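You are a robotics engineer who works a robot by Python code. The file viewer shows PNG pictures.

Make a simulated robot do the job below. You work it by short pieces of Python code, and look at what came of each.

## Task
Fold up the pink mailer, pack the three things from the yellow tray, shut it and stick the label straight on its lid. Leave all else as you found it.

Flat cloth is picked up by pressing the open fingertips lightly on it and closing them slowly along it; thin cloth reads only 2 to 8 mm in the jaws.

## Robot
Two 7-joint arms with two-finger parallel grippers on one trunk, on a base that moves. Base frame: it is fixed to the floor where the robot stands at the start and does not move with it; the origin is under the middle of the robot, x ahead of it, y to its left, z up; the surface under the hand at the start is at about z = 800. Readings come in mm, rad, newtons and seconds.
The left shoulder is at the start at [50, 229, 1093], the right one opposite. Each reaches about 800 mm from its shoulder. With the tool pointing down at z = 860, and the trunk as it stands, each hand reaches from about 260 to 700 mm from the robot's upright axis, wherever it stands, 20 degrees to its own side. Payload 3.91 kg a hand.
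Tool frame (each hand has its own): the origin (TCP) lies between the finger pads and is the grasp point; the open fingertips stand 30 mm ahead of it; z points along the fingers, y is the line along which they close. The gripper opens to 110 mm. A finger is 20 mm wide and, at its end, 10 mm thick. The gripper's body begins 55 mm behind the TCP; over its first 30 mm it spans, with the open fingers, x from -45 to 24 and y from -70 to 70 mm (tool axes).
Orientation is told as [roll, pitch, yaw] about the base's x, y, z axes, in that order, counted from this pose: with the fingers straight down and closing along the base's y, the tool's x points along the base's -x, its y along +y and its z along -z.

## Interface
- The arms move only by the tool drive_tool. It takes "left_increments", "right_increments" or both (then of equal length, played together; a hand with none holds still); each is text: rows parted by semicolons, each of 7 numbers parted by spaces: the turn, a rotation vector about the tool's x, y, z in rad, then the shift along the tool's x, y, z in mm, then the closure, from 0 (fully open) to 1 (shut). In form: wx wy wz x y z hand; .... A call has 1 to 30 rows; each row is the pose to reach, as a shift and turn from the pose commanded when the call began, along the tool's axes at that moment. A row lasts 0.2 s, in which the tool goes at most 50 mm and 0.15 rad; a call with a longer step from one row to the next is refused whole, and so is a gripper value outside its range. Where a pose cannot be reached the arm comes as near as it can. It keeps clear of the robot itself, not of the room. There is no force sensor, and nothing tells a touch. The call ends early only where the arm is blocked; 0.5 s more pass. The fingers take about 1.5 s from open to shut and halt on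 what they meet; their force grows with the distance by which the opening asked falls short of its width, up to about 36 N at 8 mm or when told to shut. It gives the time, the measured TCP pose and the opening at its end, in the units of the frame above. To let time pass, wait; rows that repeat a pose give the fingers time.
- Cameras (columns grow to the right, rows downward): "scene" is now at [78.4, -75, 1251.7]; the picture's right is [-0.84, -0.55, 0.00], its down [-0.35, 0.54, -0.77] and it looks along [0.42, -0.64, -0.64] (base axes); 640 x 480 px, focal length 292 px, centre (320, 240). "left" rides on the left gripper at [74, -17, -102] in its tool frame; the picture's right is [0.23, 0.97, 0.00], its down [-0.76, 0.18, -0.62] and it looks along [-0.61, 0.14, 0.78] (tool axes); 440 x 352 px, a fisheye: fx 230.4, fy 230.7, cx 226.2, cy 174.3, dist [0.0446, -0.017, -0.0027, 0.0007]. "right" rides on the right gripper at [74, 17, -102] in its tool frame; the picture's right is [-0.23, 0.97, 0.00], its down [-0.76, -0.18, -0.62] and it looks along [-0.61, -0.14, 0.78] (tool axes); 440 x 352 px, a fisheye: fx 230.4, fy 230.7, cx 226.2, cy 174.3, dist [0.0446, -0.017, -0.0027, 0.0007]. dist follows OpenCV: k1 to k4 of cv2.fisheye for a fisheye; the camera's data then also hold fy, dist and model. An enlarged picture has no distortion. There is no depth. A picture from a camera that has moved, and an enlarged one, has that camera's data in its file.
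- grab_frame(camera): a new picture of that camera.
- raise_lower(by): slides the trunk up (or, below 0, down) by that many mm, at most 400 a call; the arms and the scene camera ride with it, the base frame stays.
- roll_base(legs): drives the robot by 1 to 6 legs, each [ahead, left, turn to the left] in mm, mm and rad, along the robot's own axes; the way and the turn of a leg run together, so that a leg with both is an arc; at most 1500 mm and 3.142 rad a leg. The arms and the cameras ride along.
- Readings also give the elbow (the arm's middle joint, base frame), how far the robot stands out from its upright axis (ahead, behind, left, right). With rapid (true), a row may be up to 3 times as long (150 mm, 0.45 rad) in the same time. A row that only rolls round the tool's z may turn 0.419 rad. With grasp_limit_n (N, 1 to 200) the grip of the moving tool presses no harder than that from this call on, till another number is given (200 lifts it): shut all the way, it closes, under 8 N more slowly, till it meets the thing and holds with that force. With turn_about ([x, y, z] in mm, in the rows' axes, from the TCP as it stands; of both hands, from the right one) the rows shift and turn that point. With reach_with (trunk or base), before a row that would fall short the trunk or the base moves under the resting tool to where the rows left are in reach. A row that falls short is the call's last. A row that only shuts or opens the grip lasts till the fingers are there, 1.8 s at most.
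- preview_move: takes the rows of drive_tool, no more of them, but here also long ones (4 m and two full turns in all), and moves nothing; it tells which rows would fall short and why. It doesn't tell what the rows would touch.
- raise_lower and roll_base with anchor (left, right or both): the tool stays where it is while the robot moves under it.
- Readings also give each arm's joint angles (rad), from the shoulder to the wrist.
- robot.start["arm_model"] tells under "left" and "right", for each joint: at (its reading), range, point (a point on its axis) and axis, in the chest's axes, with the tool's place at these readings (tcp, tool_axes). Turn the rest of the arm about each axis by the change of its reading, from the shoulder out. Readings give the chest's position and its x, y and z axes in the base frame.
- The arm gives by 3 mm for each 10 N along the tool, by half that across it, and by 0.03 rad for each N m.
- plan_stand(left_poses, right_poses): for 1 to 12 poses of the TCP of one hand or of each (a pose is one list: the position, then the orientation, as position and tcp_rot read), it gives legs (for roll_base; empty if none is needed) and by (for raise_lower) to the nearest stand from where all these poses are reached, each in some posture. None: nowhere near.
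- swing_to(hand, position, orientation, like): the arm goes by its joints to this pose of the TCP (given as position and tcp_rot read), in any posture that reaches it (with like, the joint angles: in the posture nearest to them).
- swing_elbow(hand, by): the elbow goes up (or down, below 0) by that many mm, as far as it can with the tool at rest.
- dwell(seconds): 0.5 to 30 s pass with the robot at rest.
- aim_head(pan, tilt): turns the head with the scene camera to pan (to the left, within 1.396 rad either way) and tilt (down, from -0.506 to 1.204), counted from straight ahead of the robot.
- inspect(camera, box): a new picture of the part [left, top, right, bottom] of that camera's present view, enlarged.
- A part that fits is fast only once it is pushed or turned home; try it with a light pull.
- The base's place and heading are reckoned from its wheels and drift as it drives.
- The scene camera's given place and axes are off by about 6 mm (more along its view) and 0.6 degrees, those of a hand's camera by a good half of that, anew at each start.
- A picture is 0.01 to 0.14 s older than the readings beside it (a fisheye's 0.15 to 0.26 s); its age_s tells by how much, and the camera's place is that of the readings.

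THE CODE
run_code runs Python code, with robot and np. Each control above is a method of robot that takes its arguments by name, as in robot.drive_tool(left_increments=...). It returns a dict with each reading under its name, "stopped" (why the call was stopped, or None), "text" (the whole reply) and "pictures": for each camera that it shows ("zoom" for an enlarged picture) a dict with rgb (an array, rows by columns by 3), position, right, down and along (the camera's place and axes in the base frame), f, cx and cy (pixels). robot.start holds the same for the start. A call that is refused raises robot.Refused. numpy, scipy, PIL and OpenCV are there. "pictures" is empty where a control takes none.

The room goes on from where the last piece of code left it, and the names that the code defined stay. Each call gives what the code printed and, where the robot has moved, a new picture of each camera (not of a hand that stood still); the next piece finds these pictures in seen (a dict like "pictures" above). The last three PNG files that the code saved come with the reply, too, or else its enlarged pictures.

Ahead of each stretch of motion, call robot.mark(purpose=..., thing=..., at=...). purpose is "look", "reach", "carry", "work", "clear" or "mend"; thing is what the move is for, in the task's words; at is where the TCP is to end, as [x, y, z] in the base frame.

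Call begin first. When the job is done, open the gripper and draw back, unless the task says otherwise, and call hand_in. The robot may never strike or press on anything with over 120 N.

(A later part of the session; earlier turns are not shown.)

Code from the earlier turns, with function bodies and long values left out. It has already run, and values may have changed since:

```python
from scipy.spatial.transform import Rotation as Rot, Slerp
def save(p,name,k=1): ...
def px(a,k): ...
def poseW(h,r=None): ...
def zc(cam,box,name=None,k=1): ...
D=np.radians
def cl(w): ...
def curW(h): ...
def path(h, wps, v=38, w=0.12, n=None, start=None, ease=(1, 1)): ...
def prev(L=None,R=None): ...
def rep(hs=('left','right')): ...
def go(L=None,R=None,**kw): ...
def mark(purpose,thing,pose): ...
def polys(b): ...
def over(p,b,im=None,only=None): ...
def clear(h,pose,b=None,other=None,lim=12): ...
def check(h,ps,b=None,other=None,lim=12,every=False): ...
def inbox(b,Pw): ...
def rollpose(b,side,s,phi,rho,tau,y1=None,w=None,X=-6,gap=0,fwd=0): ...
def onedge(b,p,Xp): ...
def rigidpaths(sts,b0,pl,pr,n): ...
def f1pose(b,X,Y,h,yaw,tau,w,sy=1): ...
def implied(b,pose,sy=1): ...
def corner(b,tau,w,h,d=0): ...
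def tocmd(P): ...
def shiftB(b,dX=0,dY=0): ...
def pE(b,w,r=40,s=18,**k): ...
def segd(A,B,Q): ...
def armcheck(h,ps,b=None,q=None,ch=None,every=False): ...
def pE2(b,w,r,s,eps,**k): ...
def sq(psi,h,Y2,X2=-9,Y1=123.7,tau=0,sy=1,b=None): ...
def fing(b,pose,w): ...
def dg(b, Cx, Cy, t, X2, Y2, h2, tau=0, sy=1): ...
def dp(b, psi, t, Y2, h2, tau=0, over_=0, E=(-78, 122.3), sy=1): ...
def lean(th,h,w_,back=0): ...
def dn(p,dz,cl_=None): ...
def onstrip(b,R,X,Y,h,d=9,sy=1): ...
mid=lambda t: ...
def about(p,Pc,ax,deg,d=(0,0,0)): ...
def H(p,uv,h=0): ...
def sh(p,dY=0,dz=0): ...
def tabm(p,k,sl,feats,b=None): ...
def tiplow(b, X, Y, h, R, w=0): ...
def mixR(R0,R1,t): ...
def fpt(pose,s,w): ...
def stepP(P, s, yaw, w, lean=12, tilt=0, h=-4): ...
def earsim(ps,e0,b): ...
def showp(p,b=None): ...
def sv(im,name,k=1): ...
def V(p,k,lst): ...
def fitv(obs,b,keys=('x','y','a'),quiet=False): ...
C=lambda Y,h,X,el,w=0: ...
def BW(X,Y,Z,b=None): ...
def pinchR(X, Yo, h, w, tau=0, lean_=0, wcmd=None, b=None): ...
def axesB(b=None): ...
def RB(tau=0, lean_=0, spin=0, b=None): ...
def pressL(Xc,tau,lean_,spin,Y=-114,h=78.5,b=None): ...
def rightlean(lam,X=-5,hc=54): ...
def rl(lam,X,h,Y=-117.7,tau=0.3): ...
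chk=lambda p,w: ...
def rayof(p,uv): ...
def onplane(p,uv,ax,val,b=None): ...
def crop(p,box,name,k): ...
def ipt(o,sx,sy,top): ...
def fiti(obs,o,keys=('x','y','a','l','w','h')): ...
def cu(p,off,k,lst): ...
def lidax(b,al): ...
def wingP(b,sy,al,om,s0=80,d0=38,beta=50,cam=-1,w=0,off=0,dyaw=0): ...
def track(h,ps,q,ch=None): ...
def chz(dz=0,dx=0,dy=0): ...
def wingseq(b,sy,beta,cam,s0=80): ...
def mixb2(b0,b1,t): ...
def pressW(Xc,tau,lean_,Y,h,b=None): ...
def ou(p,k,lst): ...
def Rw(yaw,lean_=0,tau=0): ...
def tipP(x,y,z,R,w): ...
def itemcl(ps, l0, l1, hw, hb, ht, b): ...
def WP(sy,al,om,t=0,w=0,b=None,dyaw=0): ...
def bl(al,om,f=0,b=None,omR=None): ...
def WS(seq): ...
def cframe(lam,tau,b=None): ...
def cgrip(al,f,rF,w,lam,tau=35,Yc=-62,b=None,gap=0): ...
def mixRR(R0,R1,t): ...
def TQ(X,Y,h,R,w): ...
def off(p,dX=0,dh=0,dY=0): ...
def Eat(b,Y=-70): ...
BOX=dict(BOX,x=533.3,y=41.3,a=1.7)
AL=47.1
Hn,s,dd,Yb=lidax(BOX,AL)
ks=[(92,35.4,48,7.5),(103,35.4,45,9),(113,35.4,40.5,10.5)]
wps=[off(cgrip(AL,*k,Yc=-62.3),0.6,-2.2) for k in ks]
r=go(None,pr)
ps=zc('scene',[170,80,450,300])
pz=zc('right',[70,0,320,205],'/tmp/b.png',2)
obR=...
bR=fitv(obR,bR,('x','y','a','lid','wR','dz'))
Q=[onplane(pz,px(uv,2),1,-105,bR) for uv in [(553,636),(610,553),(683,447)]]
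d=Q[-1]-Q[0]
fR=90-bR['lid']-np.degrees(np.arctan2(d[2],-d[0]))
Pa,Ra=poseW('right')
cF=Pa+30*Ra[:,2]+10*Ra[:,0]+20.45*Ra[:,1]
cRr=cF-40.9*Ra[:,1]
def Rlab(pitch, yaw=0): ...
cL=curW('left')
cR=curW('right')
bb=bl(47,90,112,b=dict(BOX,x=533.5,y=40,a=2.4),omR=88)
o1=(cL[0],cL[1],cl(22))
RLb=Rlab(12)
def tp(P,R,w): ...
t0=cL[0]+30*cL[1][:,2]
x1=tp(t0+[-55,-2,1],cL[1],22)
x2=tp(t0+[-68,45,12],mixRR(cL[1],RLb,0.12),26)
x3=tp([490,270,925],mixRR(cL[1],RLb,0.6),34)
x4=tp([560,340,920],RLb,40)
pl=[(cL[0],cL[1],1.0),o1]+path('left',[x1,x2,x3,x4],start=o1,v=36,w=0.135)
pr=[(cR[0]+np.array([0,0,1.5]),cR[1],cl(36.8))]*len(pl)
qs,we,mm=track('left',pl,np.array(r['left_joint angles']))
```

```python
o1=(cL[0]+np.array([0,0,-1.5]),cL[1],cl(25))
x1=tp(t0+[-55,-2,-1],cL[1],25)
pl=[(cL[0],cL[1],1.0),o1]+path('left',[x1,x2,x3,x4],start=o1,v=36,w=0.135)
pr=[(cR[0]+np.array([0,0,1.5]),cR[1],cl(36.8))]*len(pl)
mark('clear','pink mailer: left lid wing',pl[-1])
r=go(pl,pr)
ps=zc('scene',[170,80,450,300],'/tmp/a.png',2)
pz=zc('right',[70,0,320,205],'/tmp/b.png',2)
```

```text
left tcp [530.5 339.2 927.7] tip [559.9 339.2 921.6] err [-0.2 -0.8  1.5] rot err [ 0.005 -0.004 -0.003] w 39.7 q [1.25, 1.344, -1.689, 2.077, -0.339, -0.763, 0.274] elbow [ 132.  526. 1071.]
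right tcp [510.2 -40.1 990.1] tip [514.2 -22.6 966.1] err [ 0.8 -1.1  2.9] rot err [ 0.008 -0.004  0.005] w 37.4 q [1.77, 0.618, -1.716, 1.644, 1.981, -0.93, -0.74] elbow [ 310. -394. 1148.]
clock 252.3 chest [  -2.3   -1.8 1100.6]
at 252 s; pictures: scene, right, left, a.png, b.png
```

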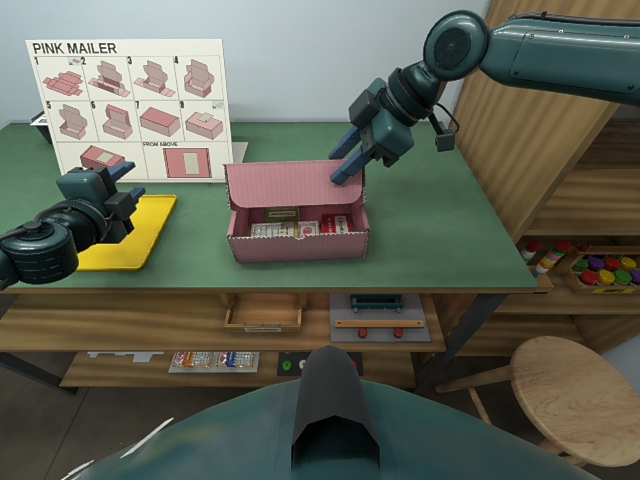

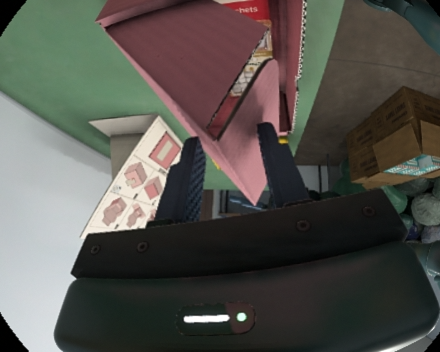

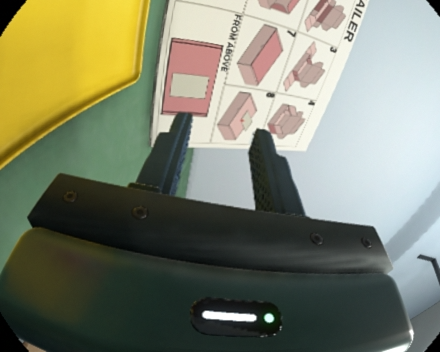

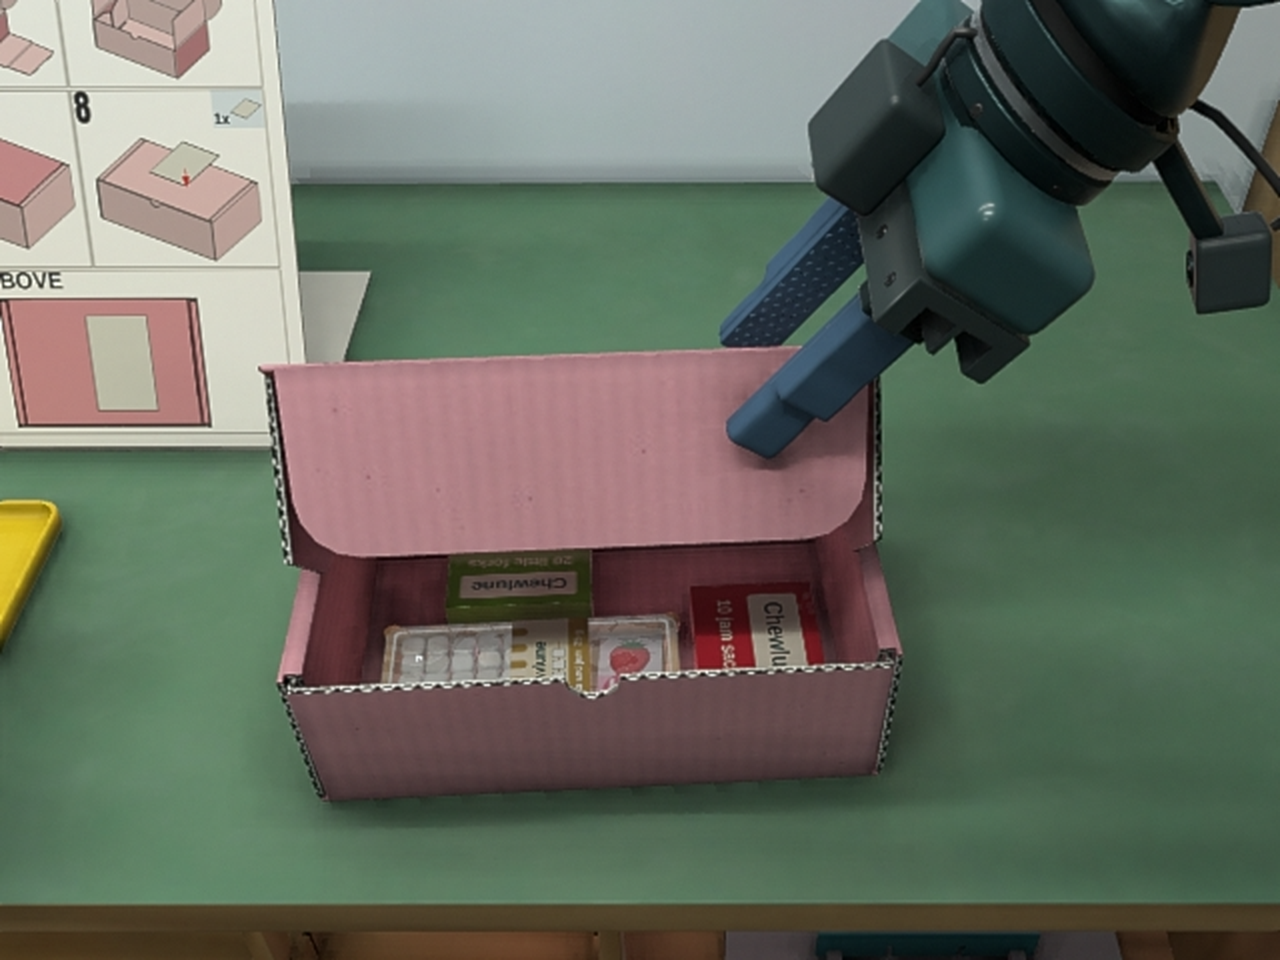

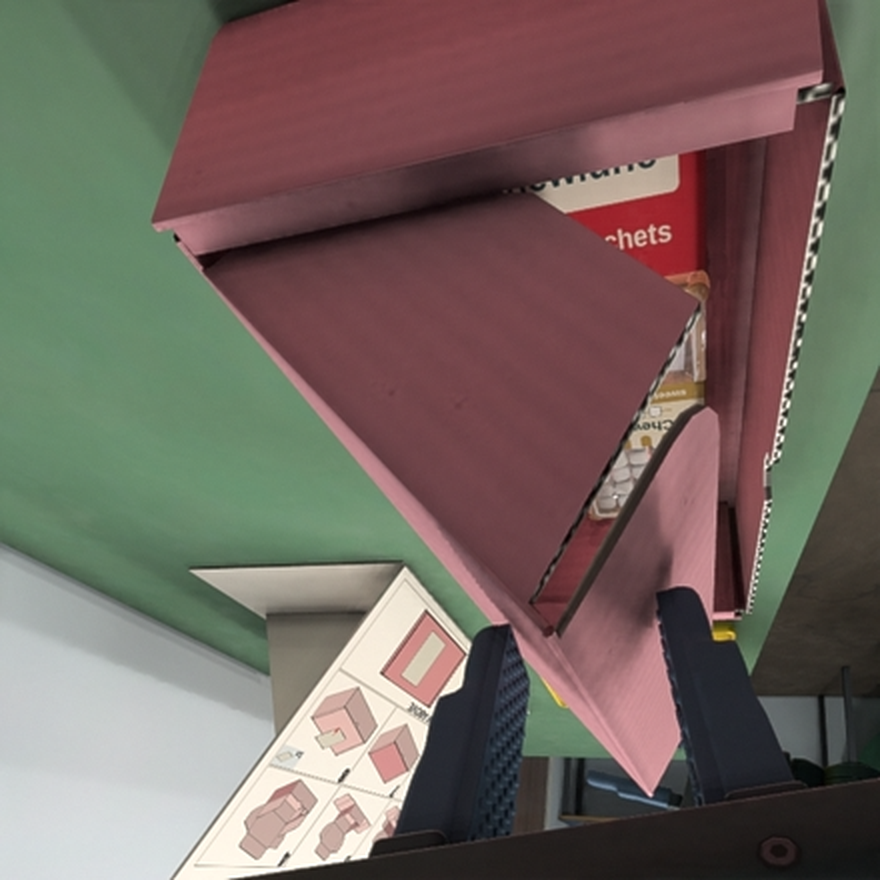

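```python
obS=V(ps,2,[((261,370),'lid',2),((879,773),'sR',0),((899,656),'sR',1),((282,688),'sL',1),((323,798),'sL',0),((878,541),'wR',4),((289,564),'wL',4)])
bS=fitv(obS,bl(47,88,111),('x','y','a','lid'))
obR=V(pz,2,[((546,633),'lid',3),((651,797),'lid',2),((698,306),'wR',4),((152,225),'sR',2),((821,78),'sR',1),((221,27),'sR',3)])
bR=fitv(obR,bR,('x','y','a','lid','wR','dz'))
Q=[onplane(pz,px(uv,2),1,-105,bR) for uv in [(562,638),(610,556),(675,445)]]; d=Q[-1]-Q[0]
print('f',90-bR['lid']-np.degrees(np.arctan2(d[2],-d[0])))
BOX=dict(BOX,x=(bS['x']+bR['x'])/2,y=(bS['y']+bR['y'])/2,a=bS['a']); AL=90-(bS['lid']+bR['lid'])/2; print(BOX['x'],BOX['y'],AL)
cR=curW('right'); Hn,s,dd,Yb=lidax(BOX,AL)
def swing(p,dal): return about(p,Hn,Yb,-dal)
for dal in (0,10,20,24,27,30):
    P=swing(cR,dal); Pact=(P[0]+np.array([0.5,0,2.9]),P[1],P[2]); b_=bl(AL-dal,88,111)
    c=clear('right',Pact,b_,None,14)
    print(dal,np.round(inbox(BOX,Pact[0]+30*P[1][:,2]),1),'flap tip',np.round(inbox(BOX,polys(b_)['flap'][5]),1),sorted(c.items(),key=lambda kv:kv[1])[:5])
```

```text
{'x': 534.3, 'y': 41.2, 'a': 3.2, 'lid': 43.6} resid mm [[0.1, 0.8], [-0.4, 0.9], [0.1, -0.3], [-0.3, -2.1], [0.1, 1.7], [-0.0, -0.8], [0.4, -0.3]]
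{'x': 535.6, 'y': 38.2, 'a': 2.9, 'lid': 43.5, 'wR': 88.3, 'dz': 1.8} resid mm [[-0.8, -1.1], [-0.9, -1.3], [-0.8, 0.0], [0.3, 1.5], [2.5, -0.1], [-1.0, 0.1]]
f 109.6095217082486
534.9277162801295 39.713862169940626 46.468478152955896
0 [-24.4 -60.1 163. ] flap tip [-54.3 -84.  119.8] [('tip-/lid', 1.5), ('tip+/flap', 3.3), ('fin-/lid', 10.8)]
10 [-37.8 -60.1 144.1] flap tip [-60.3 -84.   96.4] [('tip-/lid', 1.7), ('tip+/flap', 2.8), ('fin-/lid', 11.2), ('fin+/flap', 13.6)]
20 [-47.8 -60.1 123.3] flap tip [-62.2 -84.   72.2] [('tip-/lid', 2.0), ('tip+/flap', 2.3), ('fin-/lid', 11.6), ('fin+/flap', 13.1)]
24 [-50.7 -60.1 114.5] flap tip [-61.7 -84.   62.5] [('tip-/lid', 2.1), ('tip+/flap', 2.1), ('fin-/lid', 11.7), ('fin+/flap', 12.9)]
27 [-52.5 -60.1 107.8] flap tip [-61.  -84.   55.3] [('tip+/flap', 1.9), ('tip-/lid', 2.2), ('fin-/lid', 11.7), ('fin+/flap', 12.7)]
30 [-53.9 -60.1 101. ] flap tip [-59.8 -84.   48.1] [('tip+/flap', 1.8), ('tip-/lid', 2.3), ('tip+/F', 10.6), ('fin-/lid', 11.8), ('fin+/flap', 12.6)]
at 252 s; pictures: none, as the robot has not moved
```

```python
pr=[swing(cR,x) for x in (1.5,5.5,11,16.5,22,25.7,27)]
print(prev(None,pr)); armcheck('right',pr,BOX)
mark('work','pink mailer: tuck the flap in and shut the lid',pr[-1])
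r=go(None,pr)
ps=zc('scene',[170,100,450,300]); sv(over(ps,bl(AL-27,88,110)),'/tmp/a.png',2)
pz=zc('right',[70,0,320,205],'/tmp/b.png',2)
```

```text
preview 7 rows: every row is in reach
True
right arm nearest {}
right tcp [470.  -41.9 928. ] tip [484.5 -23.9 908.9] err [-1.  -0.8  0.8] rot err [ 0.006 -0.006  0.001] w 37.3 q [1.707, 0.766, -1.894, 2.087, 0.934, -0.574, -0.117] elbow [ 285. -432. 1122.]
clock 254.0 chest [  -2.1   -2.6 1097.6]
at 254 s; pictures: scene, right, a.png, b.png
```

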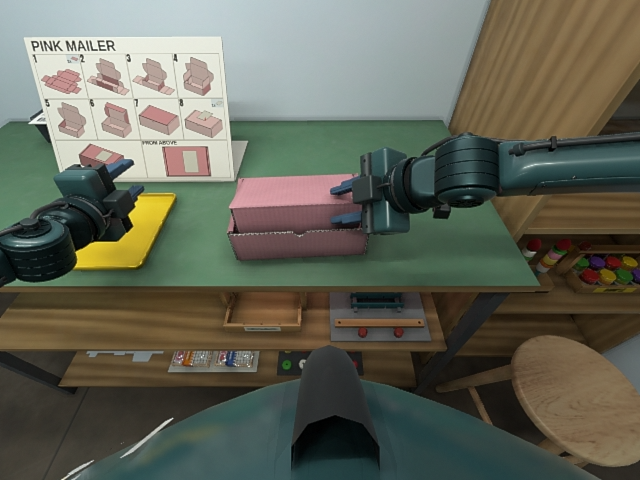

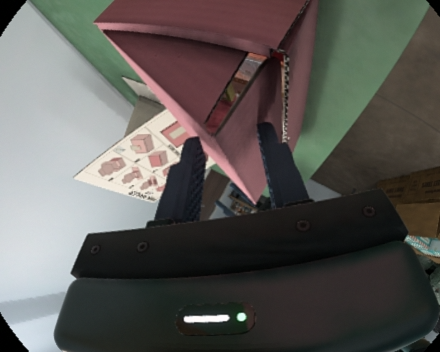

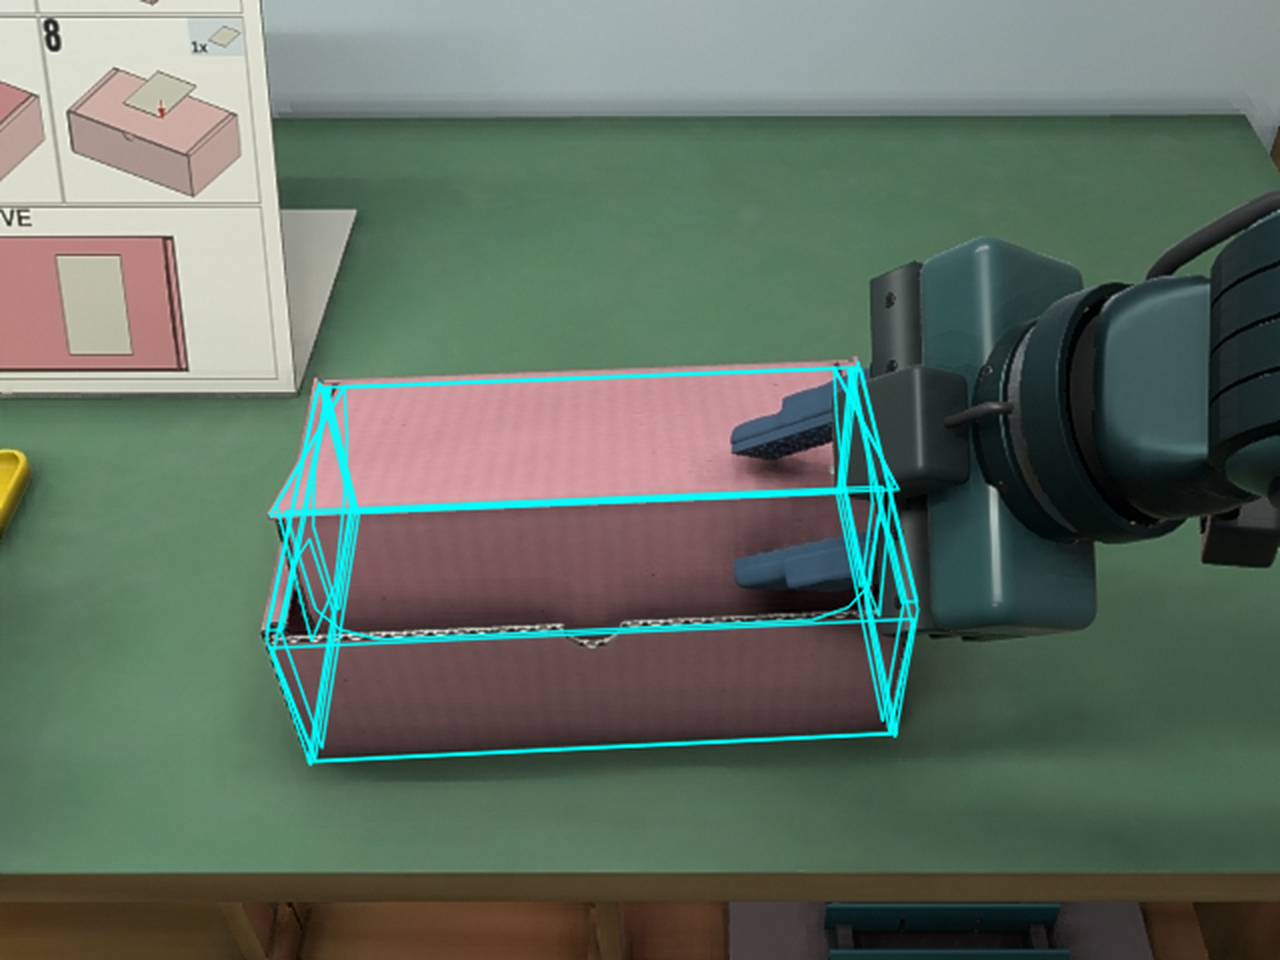

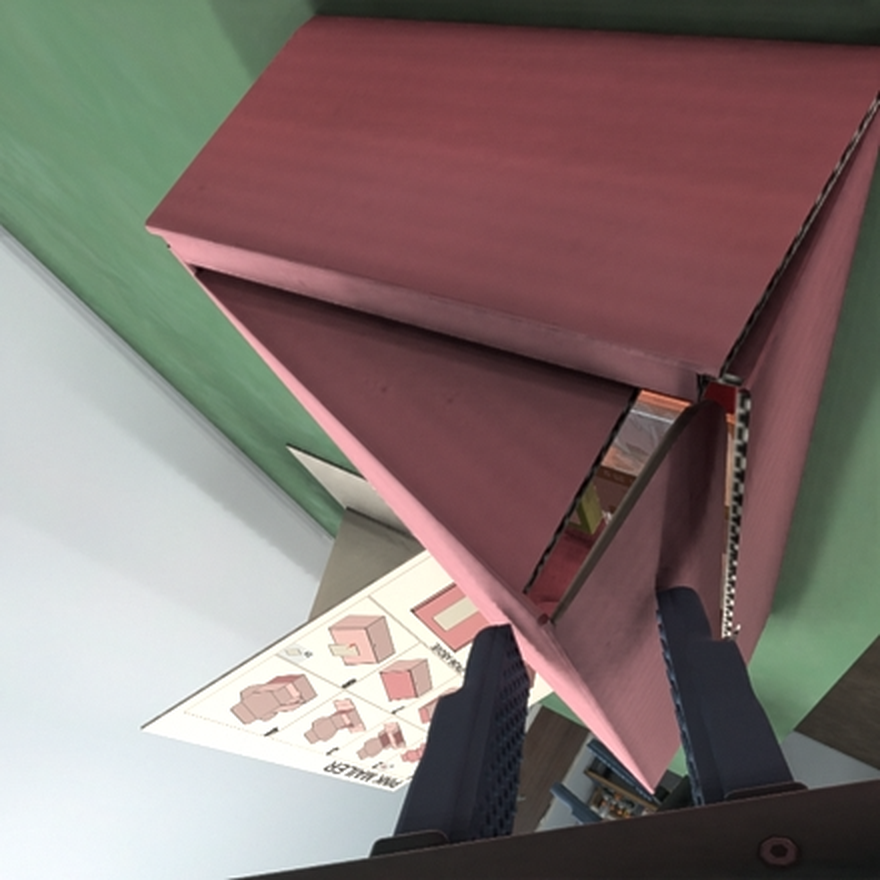

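```python
BOX=dict(BOX,x=BOX['x']+2,y=BOX['y']+0.8,a=2.9)
cR=curW('right'); Pa,Ra=poseW('right')
C0=cR[0]+30*cR[1][:,2]+10*cR[1][:,0]-36.8/2*cR[1][:,1]
c0=inbox(BOX,C0); print('rear contact',np.round(c0,1))
rr=np.hypot(76-c0[0],c0[2]-74); th=np.degrees(np.arctan2(c0[2]-74,76-c0[0])); print(rr,th)
def rearP(th_,lam,w,tau=35):
    a,j,R=cframe(lam,tau); Cc=BW(76-rr*np.cos(D(th_)),c0[1],74+rr*np.sin(D(th_)))
    return (Cc-30*R[:,2]-10*R[:,0]+w/2*R[:,1],R,cl(w))
print(np.round(rearP(th,37.5,36.8)[0]-cR[0],1),np.degrees(Rot.from_matrix(cR[1].T@rearP(th,37.5,36.8)[1]).magnitude()))
ks=[(th-0.6,33,43),(th-1.5,27,54),(th-3,22,65),(th-5.5,20,71),(th-9.5,20,72),(th-13.5,20,72),(3.0,20,72),(0.3,20,72),(-0.8,20,72)]
pr=[rearP(*k) for k in ks]
for k,P in zip(ks,pr):
    c=clear('right',P,bl(k[0]-0.8,88,92),None,16)
    print(np.round(k,1),np.round(inbox(BOX,P[0]+30*P[1][:,2]+10*P[1][:,0]+k[2]/2*P[1][:,1]),1),sorted(c.items(),key=lambda kv:kv[1])[:5])
print(prev(None,pr))
```

```text
rear contact [-36.8 -69.6 111.4]
118.8626797716695 18.35980304139096
[ 0.2 -0.4  0.1] 1.233760273364494
[17.8 33.  43. ] [-73.3 -69.6  86.8] [('tip+/flap', 0.5), ('tip-/lid', 2.1), ('tip+/F', 7.8), ('fin+/flap', 13.9), ('fin-/lid', 14.3)]
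[16.9 27.  54. ] [-85.9 -69.6  84. ] [('tip-/lid', 2.1), ('tip+/F', 10.8), ('tip+/flap', 11.5)]
[15.4 22.  65. ] [-98.9 -69.6  81.1] [('tip-/lid', 2.1)]
[12.9 20.  71. ] [-106.6  -69.6   76.2] [('tip-/lid', 2.2)]
[ 8.9 20.  72. ] [-109.1  -69.6   67.7] [('tip-/lid', 2.2)]
[ 4.9 20.  72. ] [-110.1  -69.6   59.4] [('tip-/lid', 2.3)]
[ 3. 20. 72.] [-110.4  -69.6   55.6] [('tip-/lid', 2.3)]
[ 0.3 20.  72. ] [-110.5  -69.6   50. ] [('tip-/lid', 2.3)]
[-0.8 20.  72. ] [-110.5  -69.6   47.7] [('tip-/lid', 2.4)]
preview 9 rows: every row is in reach
True
at 254 s; pictures: scene
```

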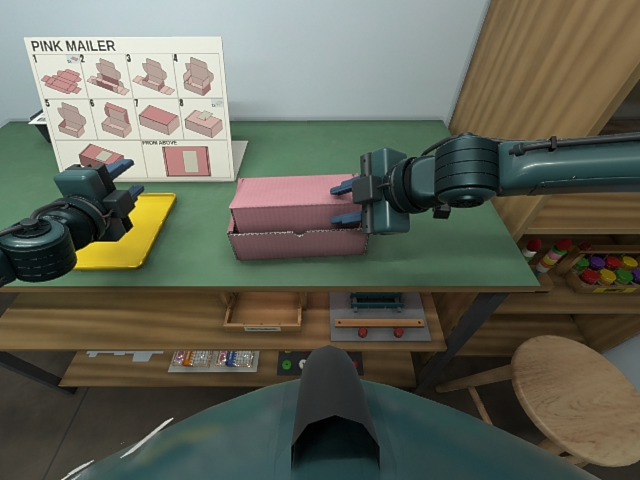

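```python
ks=[(th,33,43),(th-0.4,27,54),(th-1.5,22,65),(th-4.5,20,72),(th-9,20,72),(th-13.3,20,72),(1.8,20,72),(-0.3,20,72),(-0.9,20,72)]
pr=[rearP(*k) for k in ks]
mark('work','pink mailer: press the lid shut',pr[-1])
r=go(None,pr)
ps=zc('scene',[200,150,410,290],'/tmp/a.png',2)
pz=zc('right',[70,0,340,220],'/tmp/b.png',2)
Pa,Ra=poseW('right'); print(np.round(inbox(BOX,Pa+30*Ra[:,2]+10*Ra[:,0]-36*Ra[:,1]),1))
```

```text
right tcp [454.7 -43.2 894. ] tip [462.3 -25.4 871.1] err [ 0.7 -0.8  2.7] rot err [ 0.006 -0.006 -0.   ] w 71.8 q [1.751, 0.702, -1.995, 1.969, 1.492, -0.541, -0.438] elbow [ 293. -417. 1136.]
clock 256.0 chest [  -1.4   -0.2 1099.3]
[-42.1 -70.3  75.2]
at 256 s; pictures: scene, right, a.png, b.png
```

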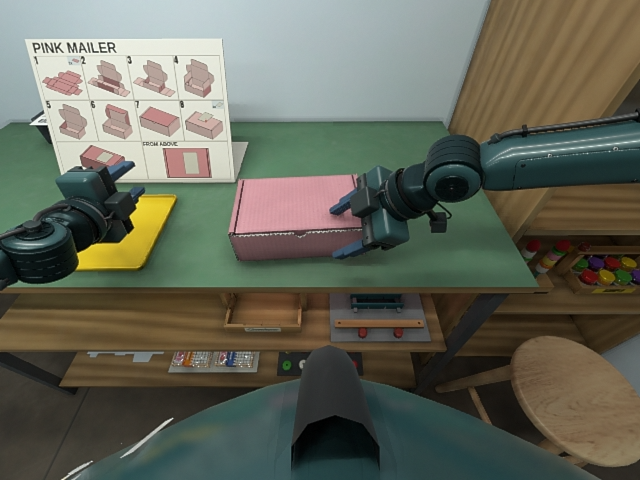

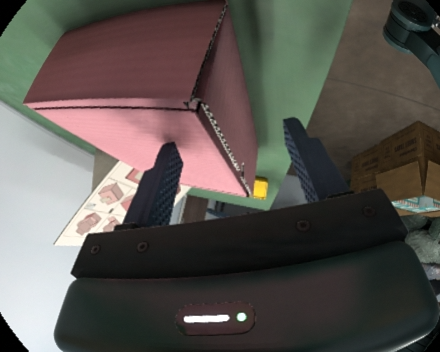

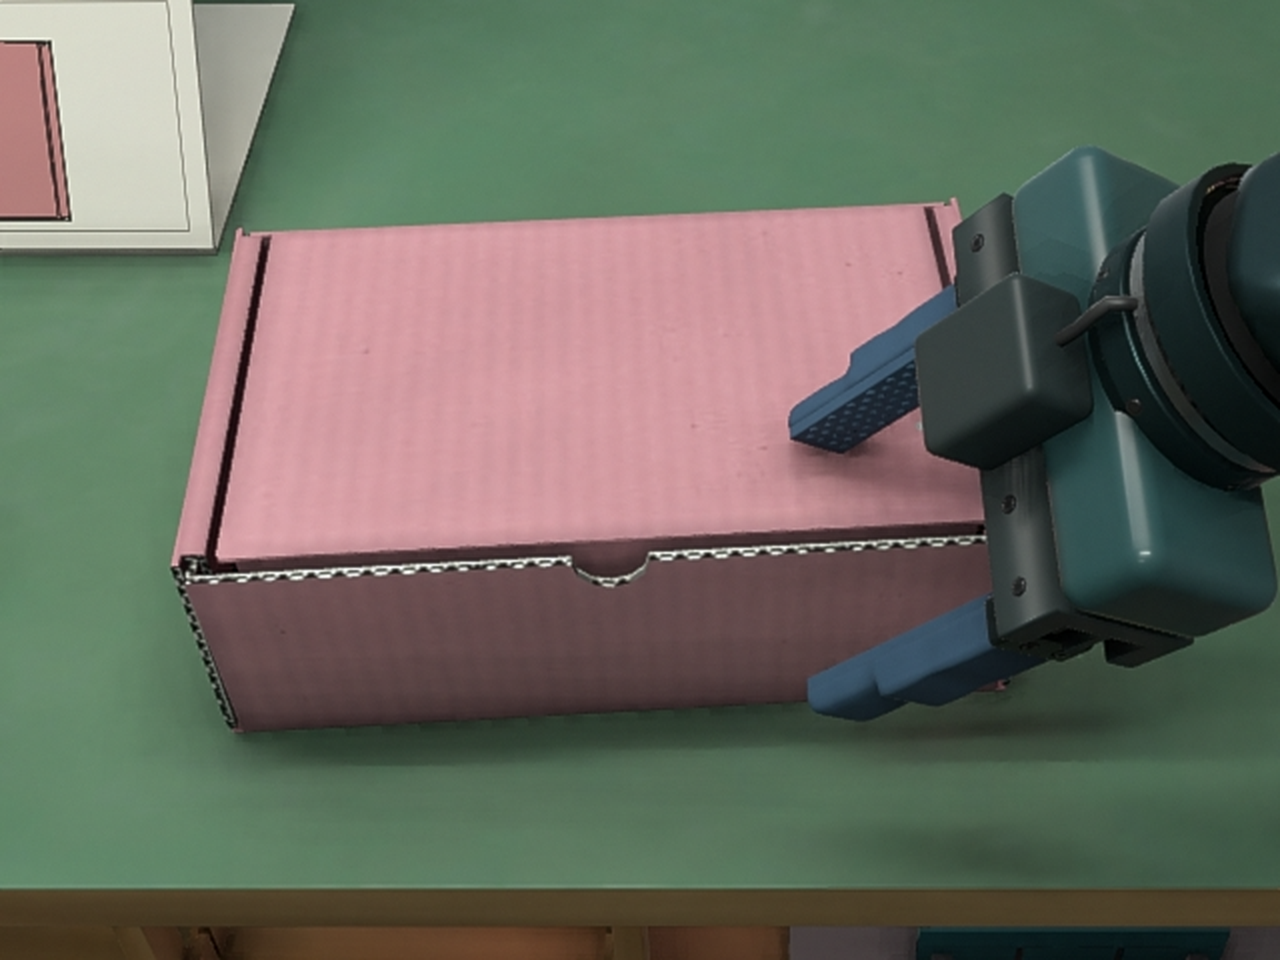

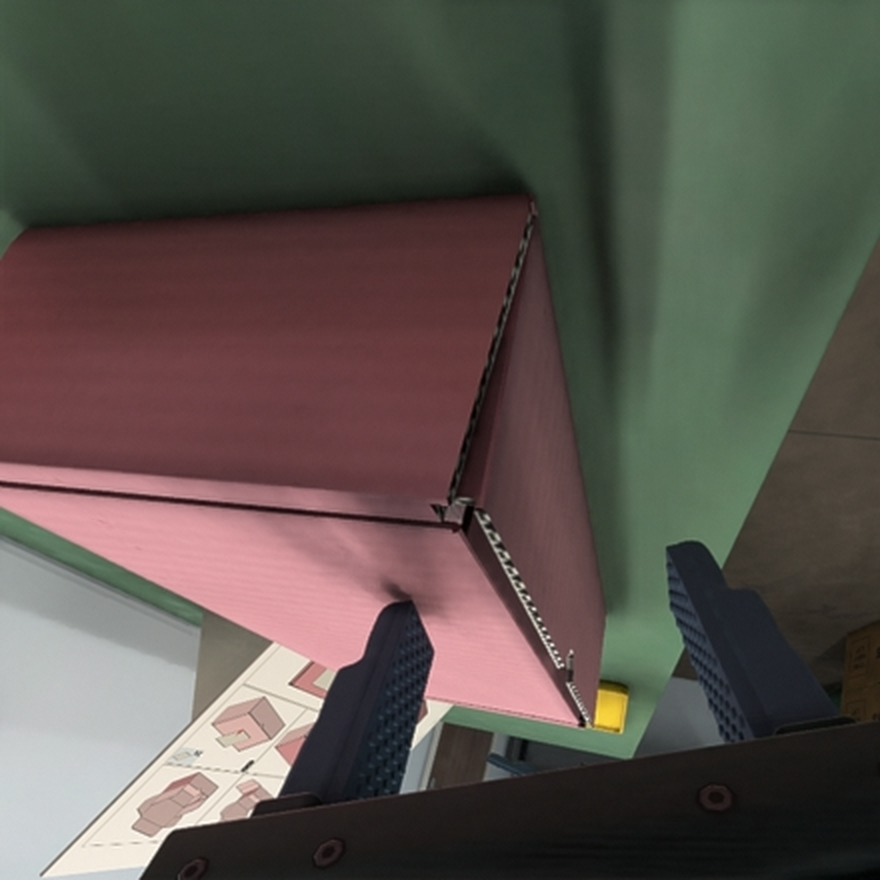

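```python
pa=zc('scene',[220,218,260,248],'/tmp/a.png',2)
pb=zc('right',[165,80,225,130],'/tmp/b.png',2)
pc=zc('scene',[10,90,90,150],'/tmp/c.png',2)
```

```text
at 256 s; pictures: a.png, b.png, c.png
```

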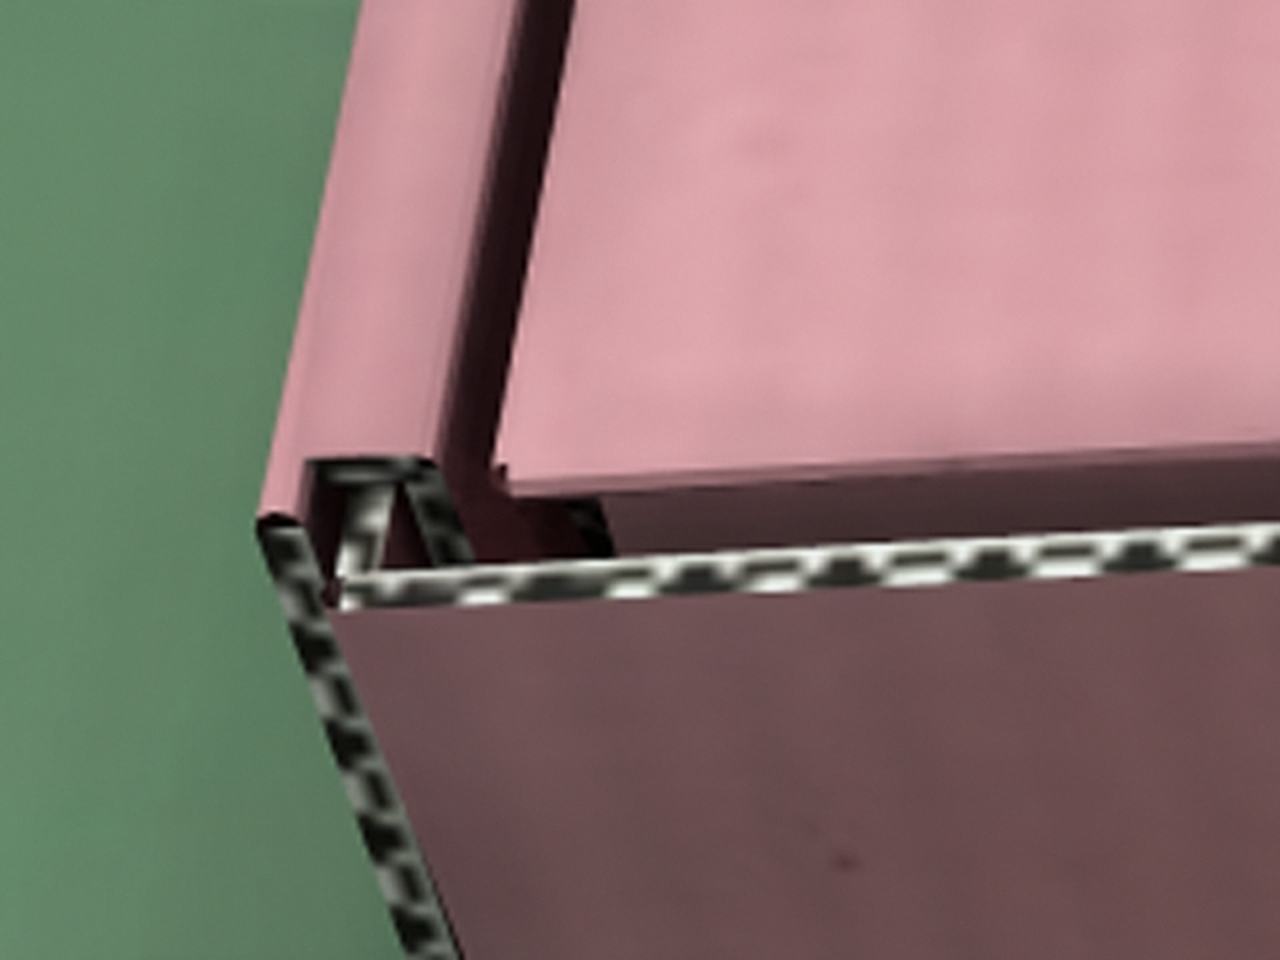

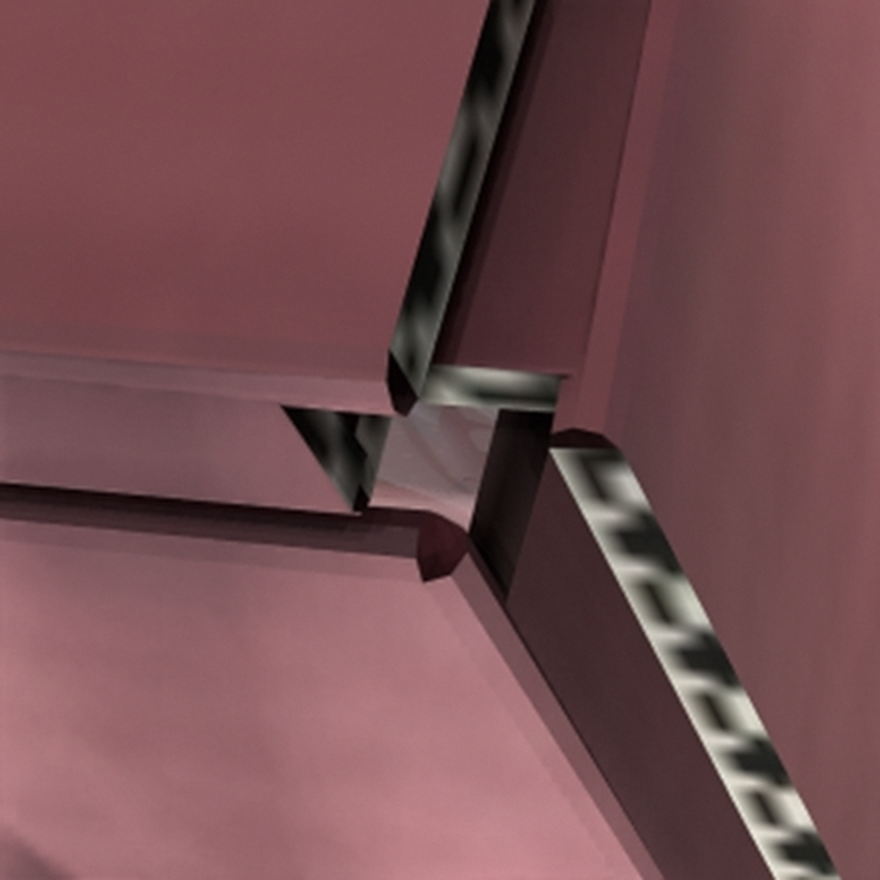

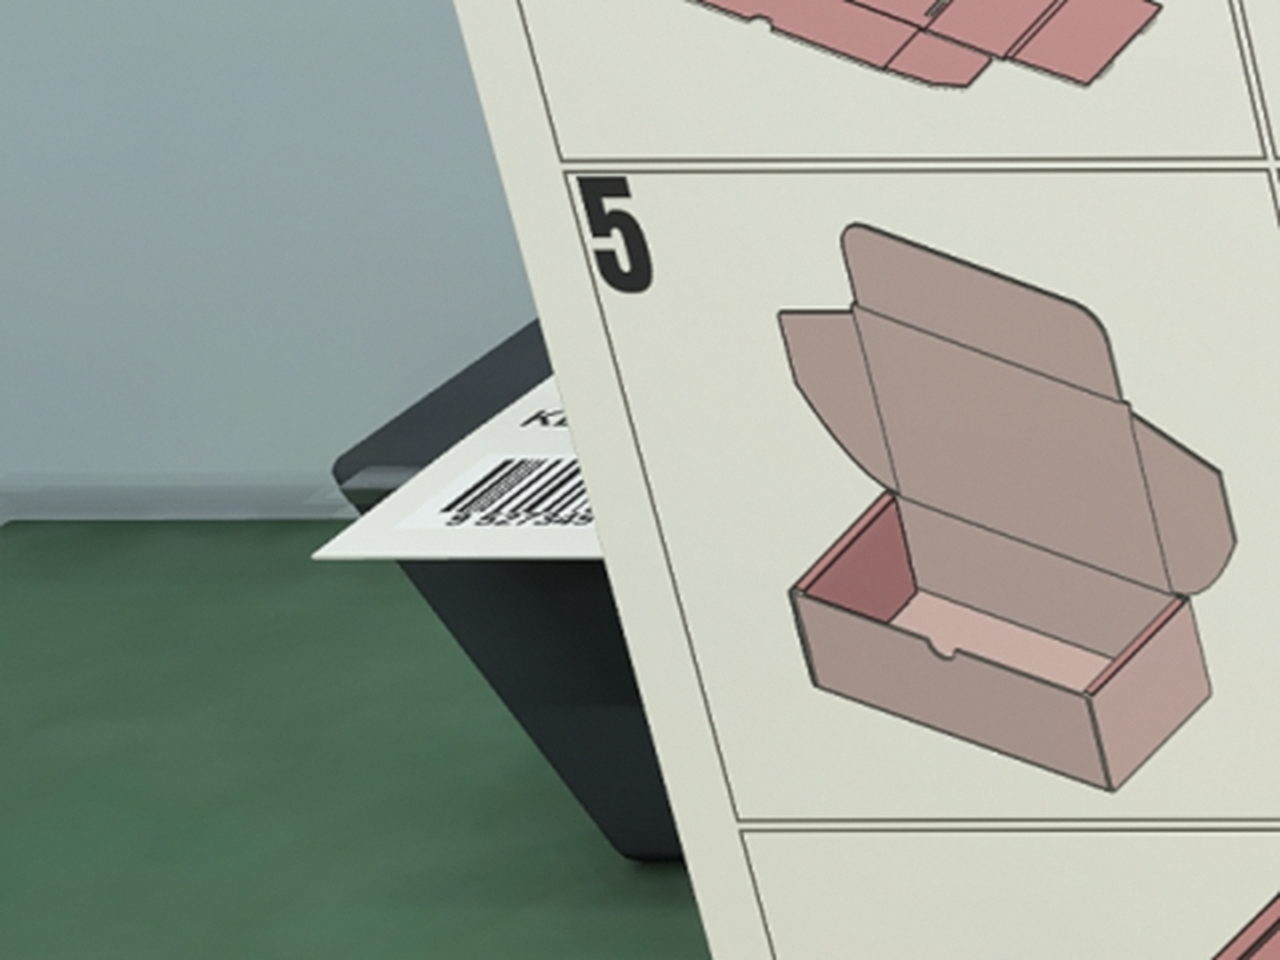

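```python
p1=rearP(-2.0,20,72); p2=rearP(-3.0,20,72)
mark('work','pink mailer: press the lid shut',p2)
r=go(None,[p1,p2])
Pa,Ra=poseW('right'); print(np.round(inbox(BOX,Pa+30*Ra[:,2]+10*Ra[:,0]-36*Ra[:,1]),1))
pa=zc('scene',[220,218,260,248],'/tmp/a.png',2)
pb=zc('right',[165,80,225,130],'/tmp/b.png',2)
```

```text
right tcp [454.8 -43.1 889.1] tip [462.4 -25.4 866.1] err [ 0.6 -0.7  2.2] rot err [ 0.004 -0.008  0.002] w 72.0 q [1.744, 0.7, -1.997, 1.969, 1.475, -0.534, -0.429] elbow [ 294. -418. 1136.]
clock 256.6 chest [  -1.3   -0.2 1099.4]
[-42.  -70.2  70.3]
at 257 s; pictures: scene, right, a.png, b.png
```

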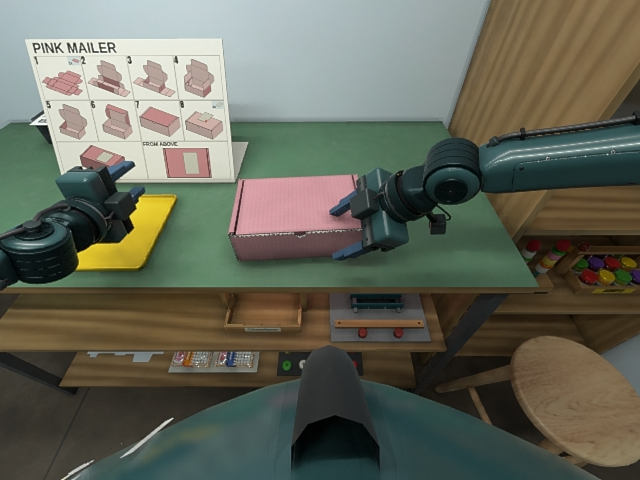

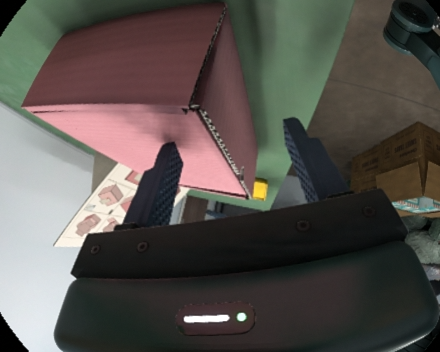

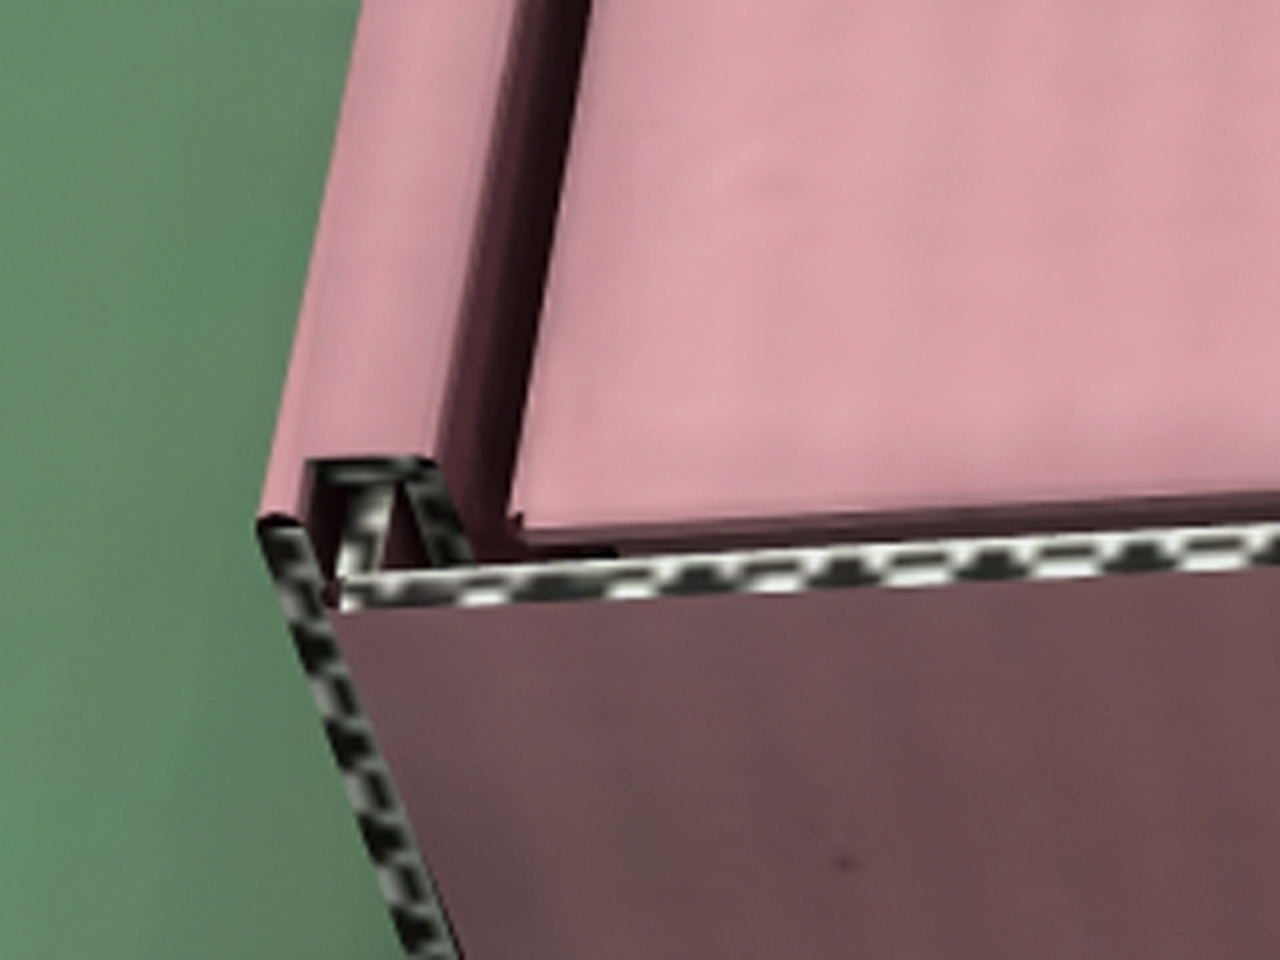

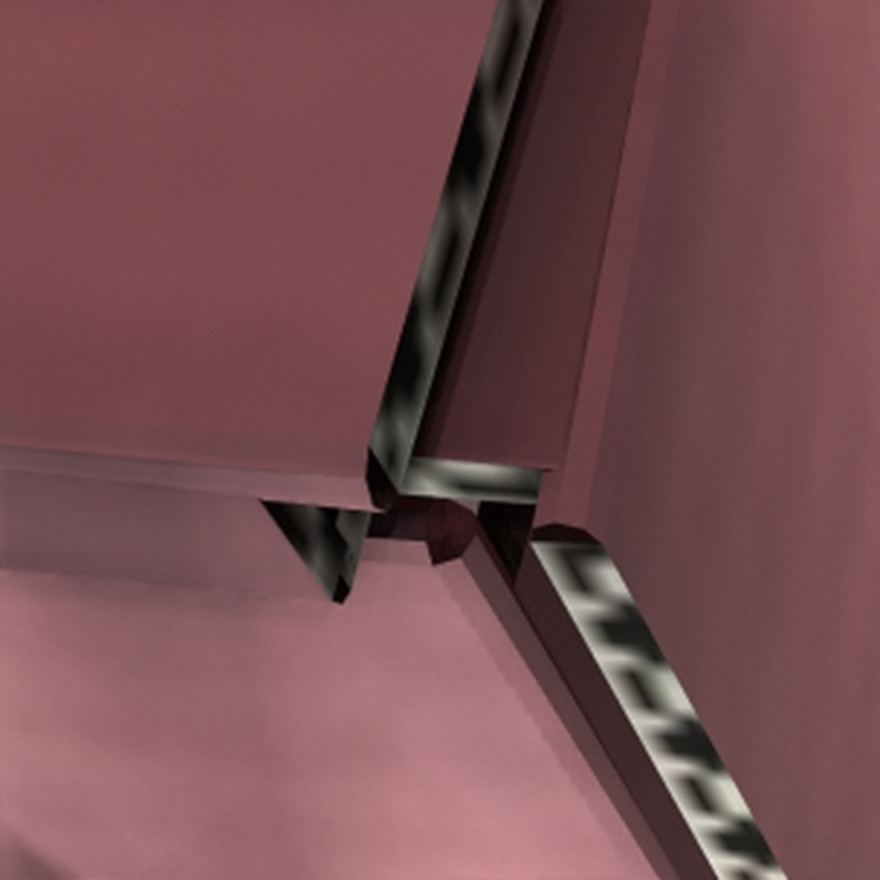

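```python
cR=curW('right'); t0=cR[0]+30*cR[1][:,2]
a_,j_,Rwait=cframe(12,32)
pr=path('right',[tp(t0+[-3,-6,40],cR[1],72),tp([490,-75,965],Rwait,10)],v=32,w=0.1)
pr[-1]=(pr[-1][0],pr[-1][1],1.0)
print(len(pr),prev(None,pr)); check('right',pr,bl(-1.5,88,90),lim=10)
mark('clear','pink mailer: shut lid',pr[-1])
r=go(None,pr)
pa=zc('scene',[220,218,260,248],'/tmp/a.png',2)
ps=zc('scene',[200,150,410,290],'/tmp/b.png',2)
```

```text
preview 7 rows: every row is in reach
7 True
right 7 rows; nearest: {}
right tcp [485.7 -91.1 989.3] tip [490.4 -74.9 964.5] err [ 0.1  0.1 -0.6] rot err [ 0.002 -0.005 -0.005] w 0.0 q [1.892, 0.77, -1.836, 1.794, 2.0, -0.922, -0.775] elbow [ 276. -430. 1169.]
clock 258.4 chest [  -0.9   -1.6 1099.1]
at 258 s; pictures: scene, right, a.png, b.png
```

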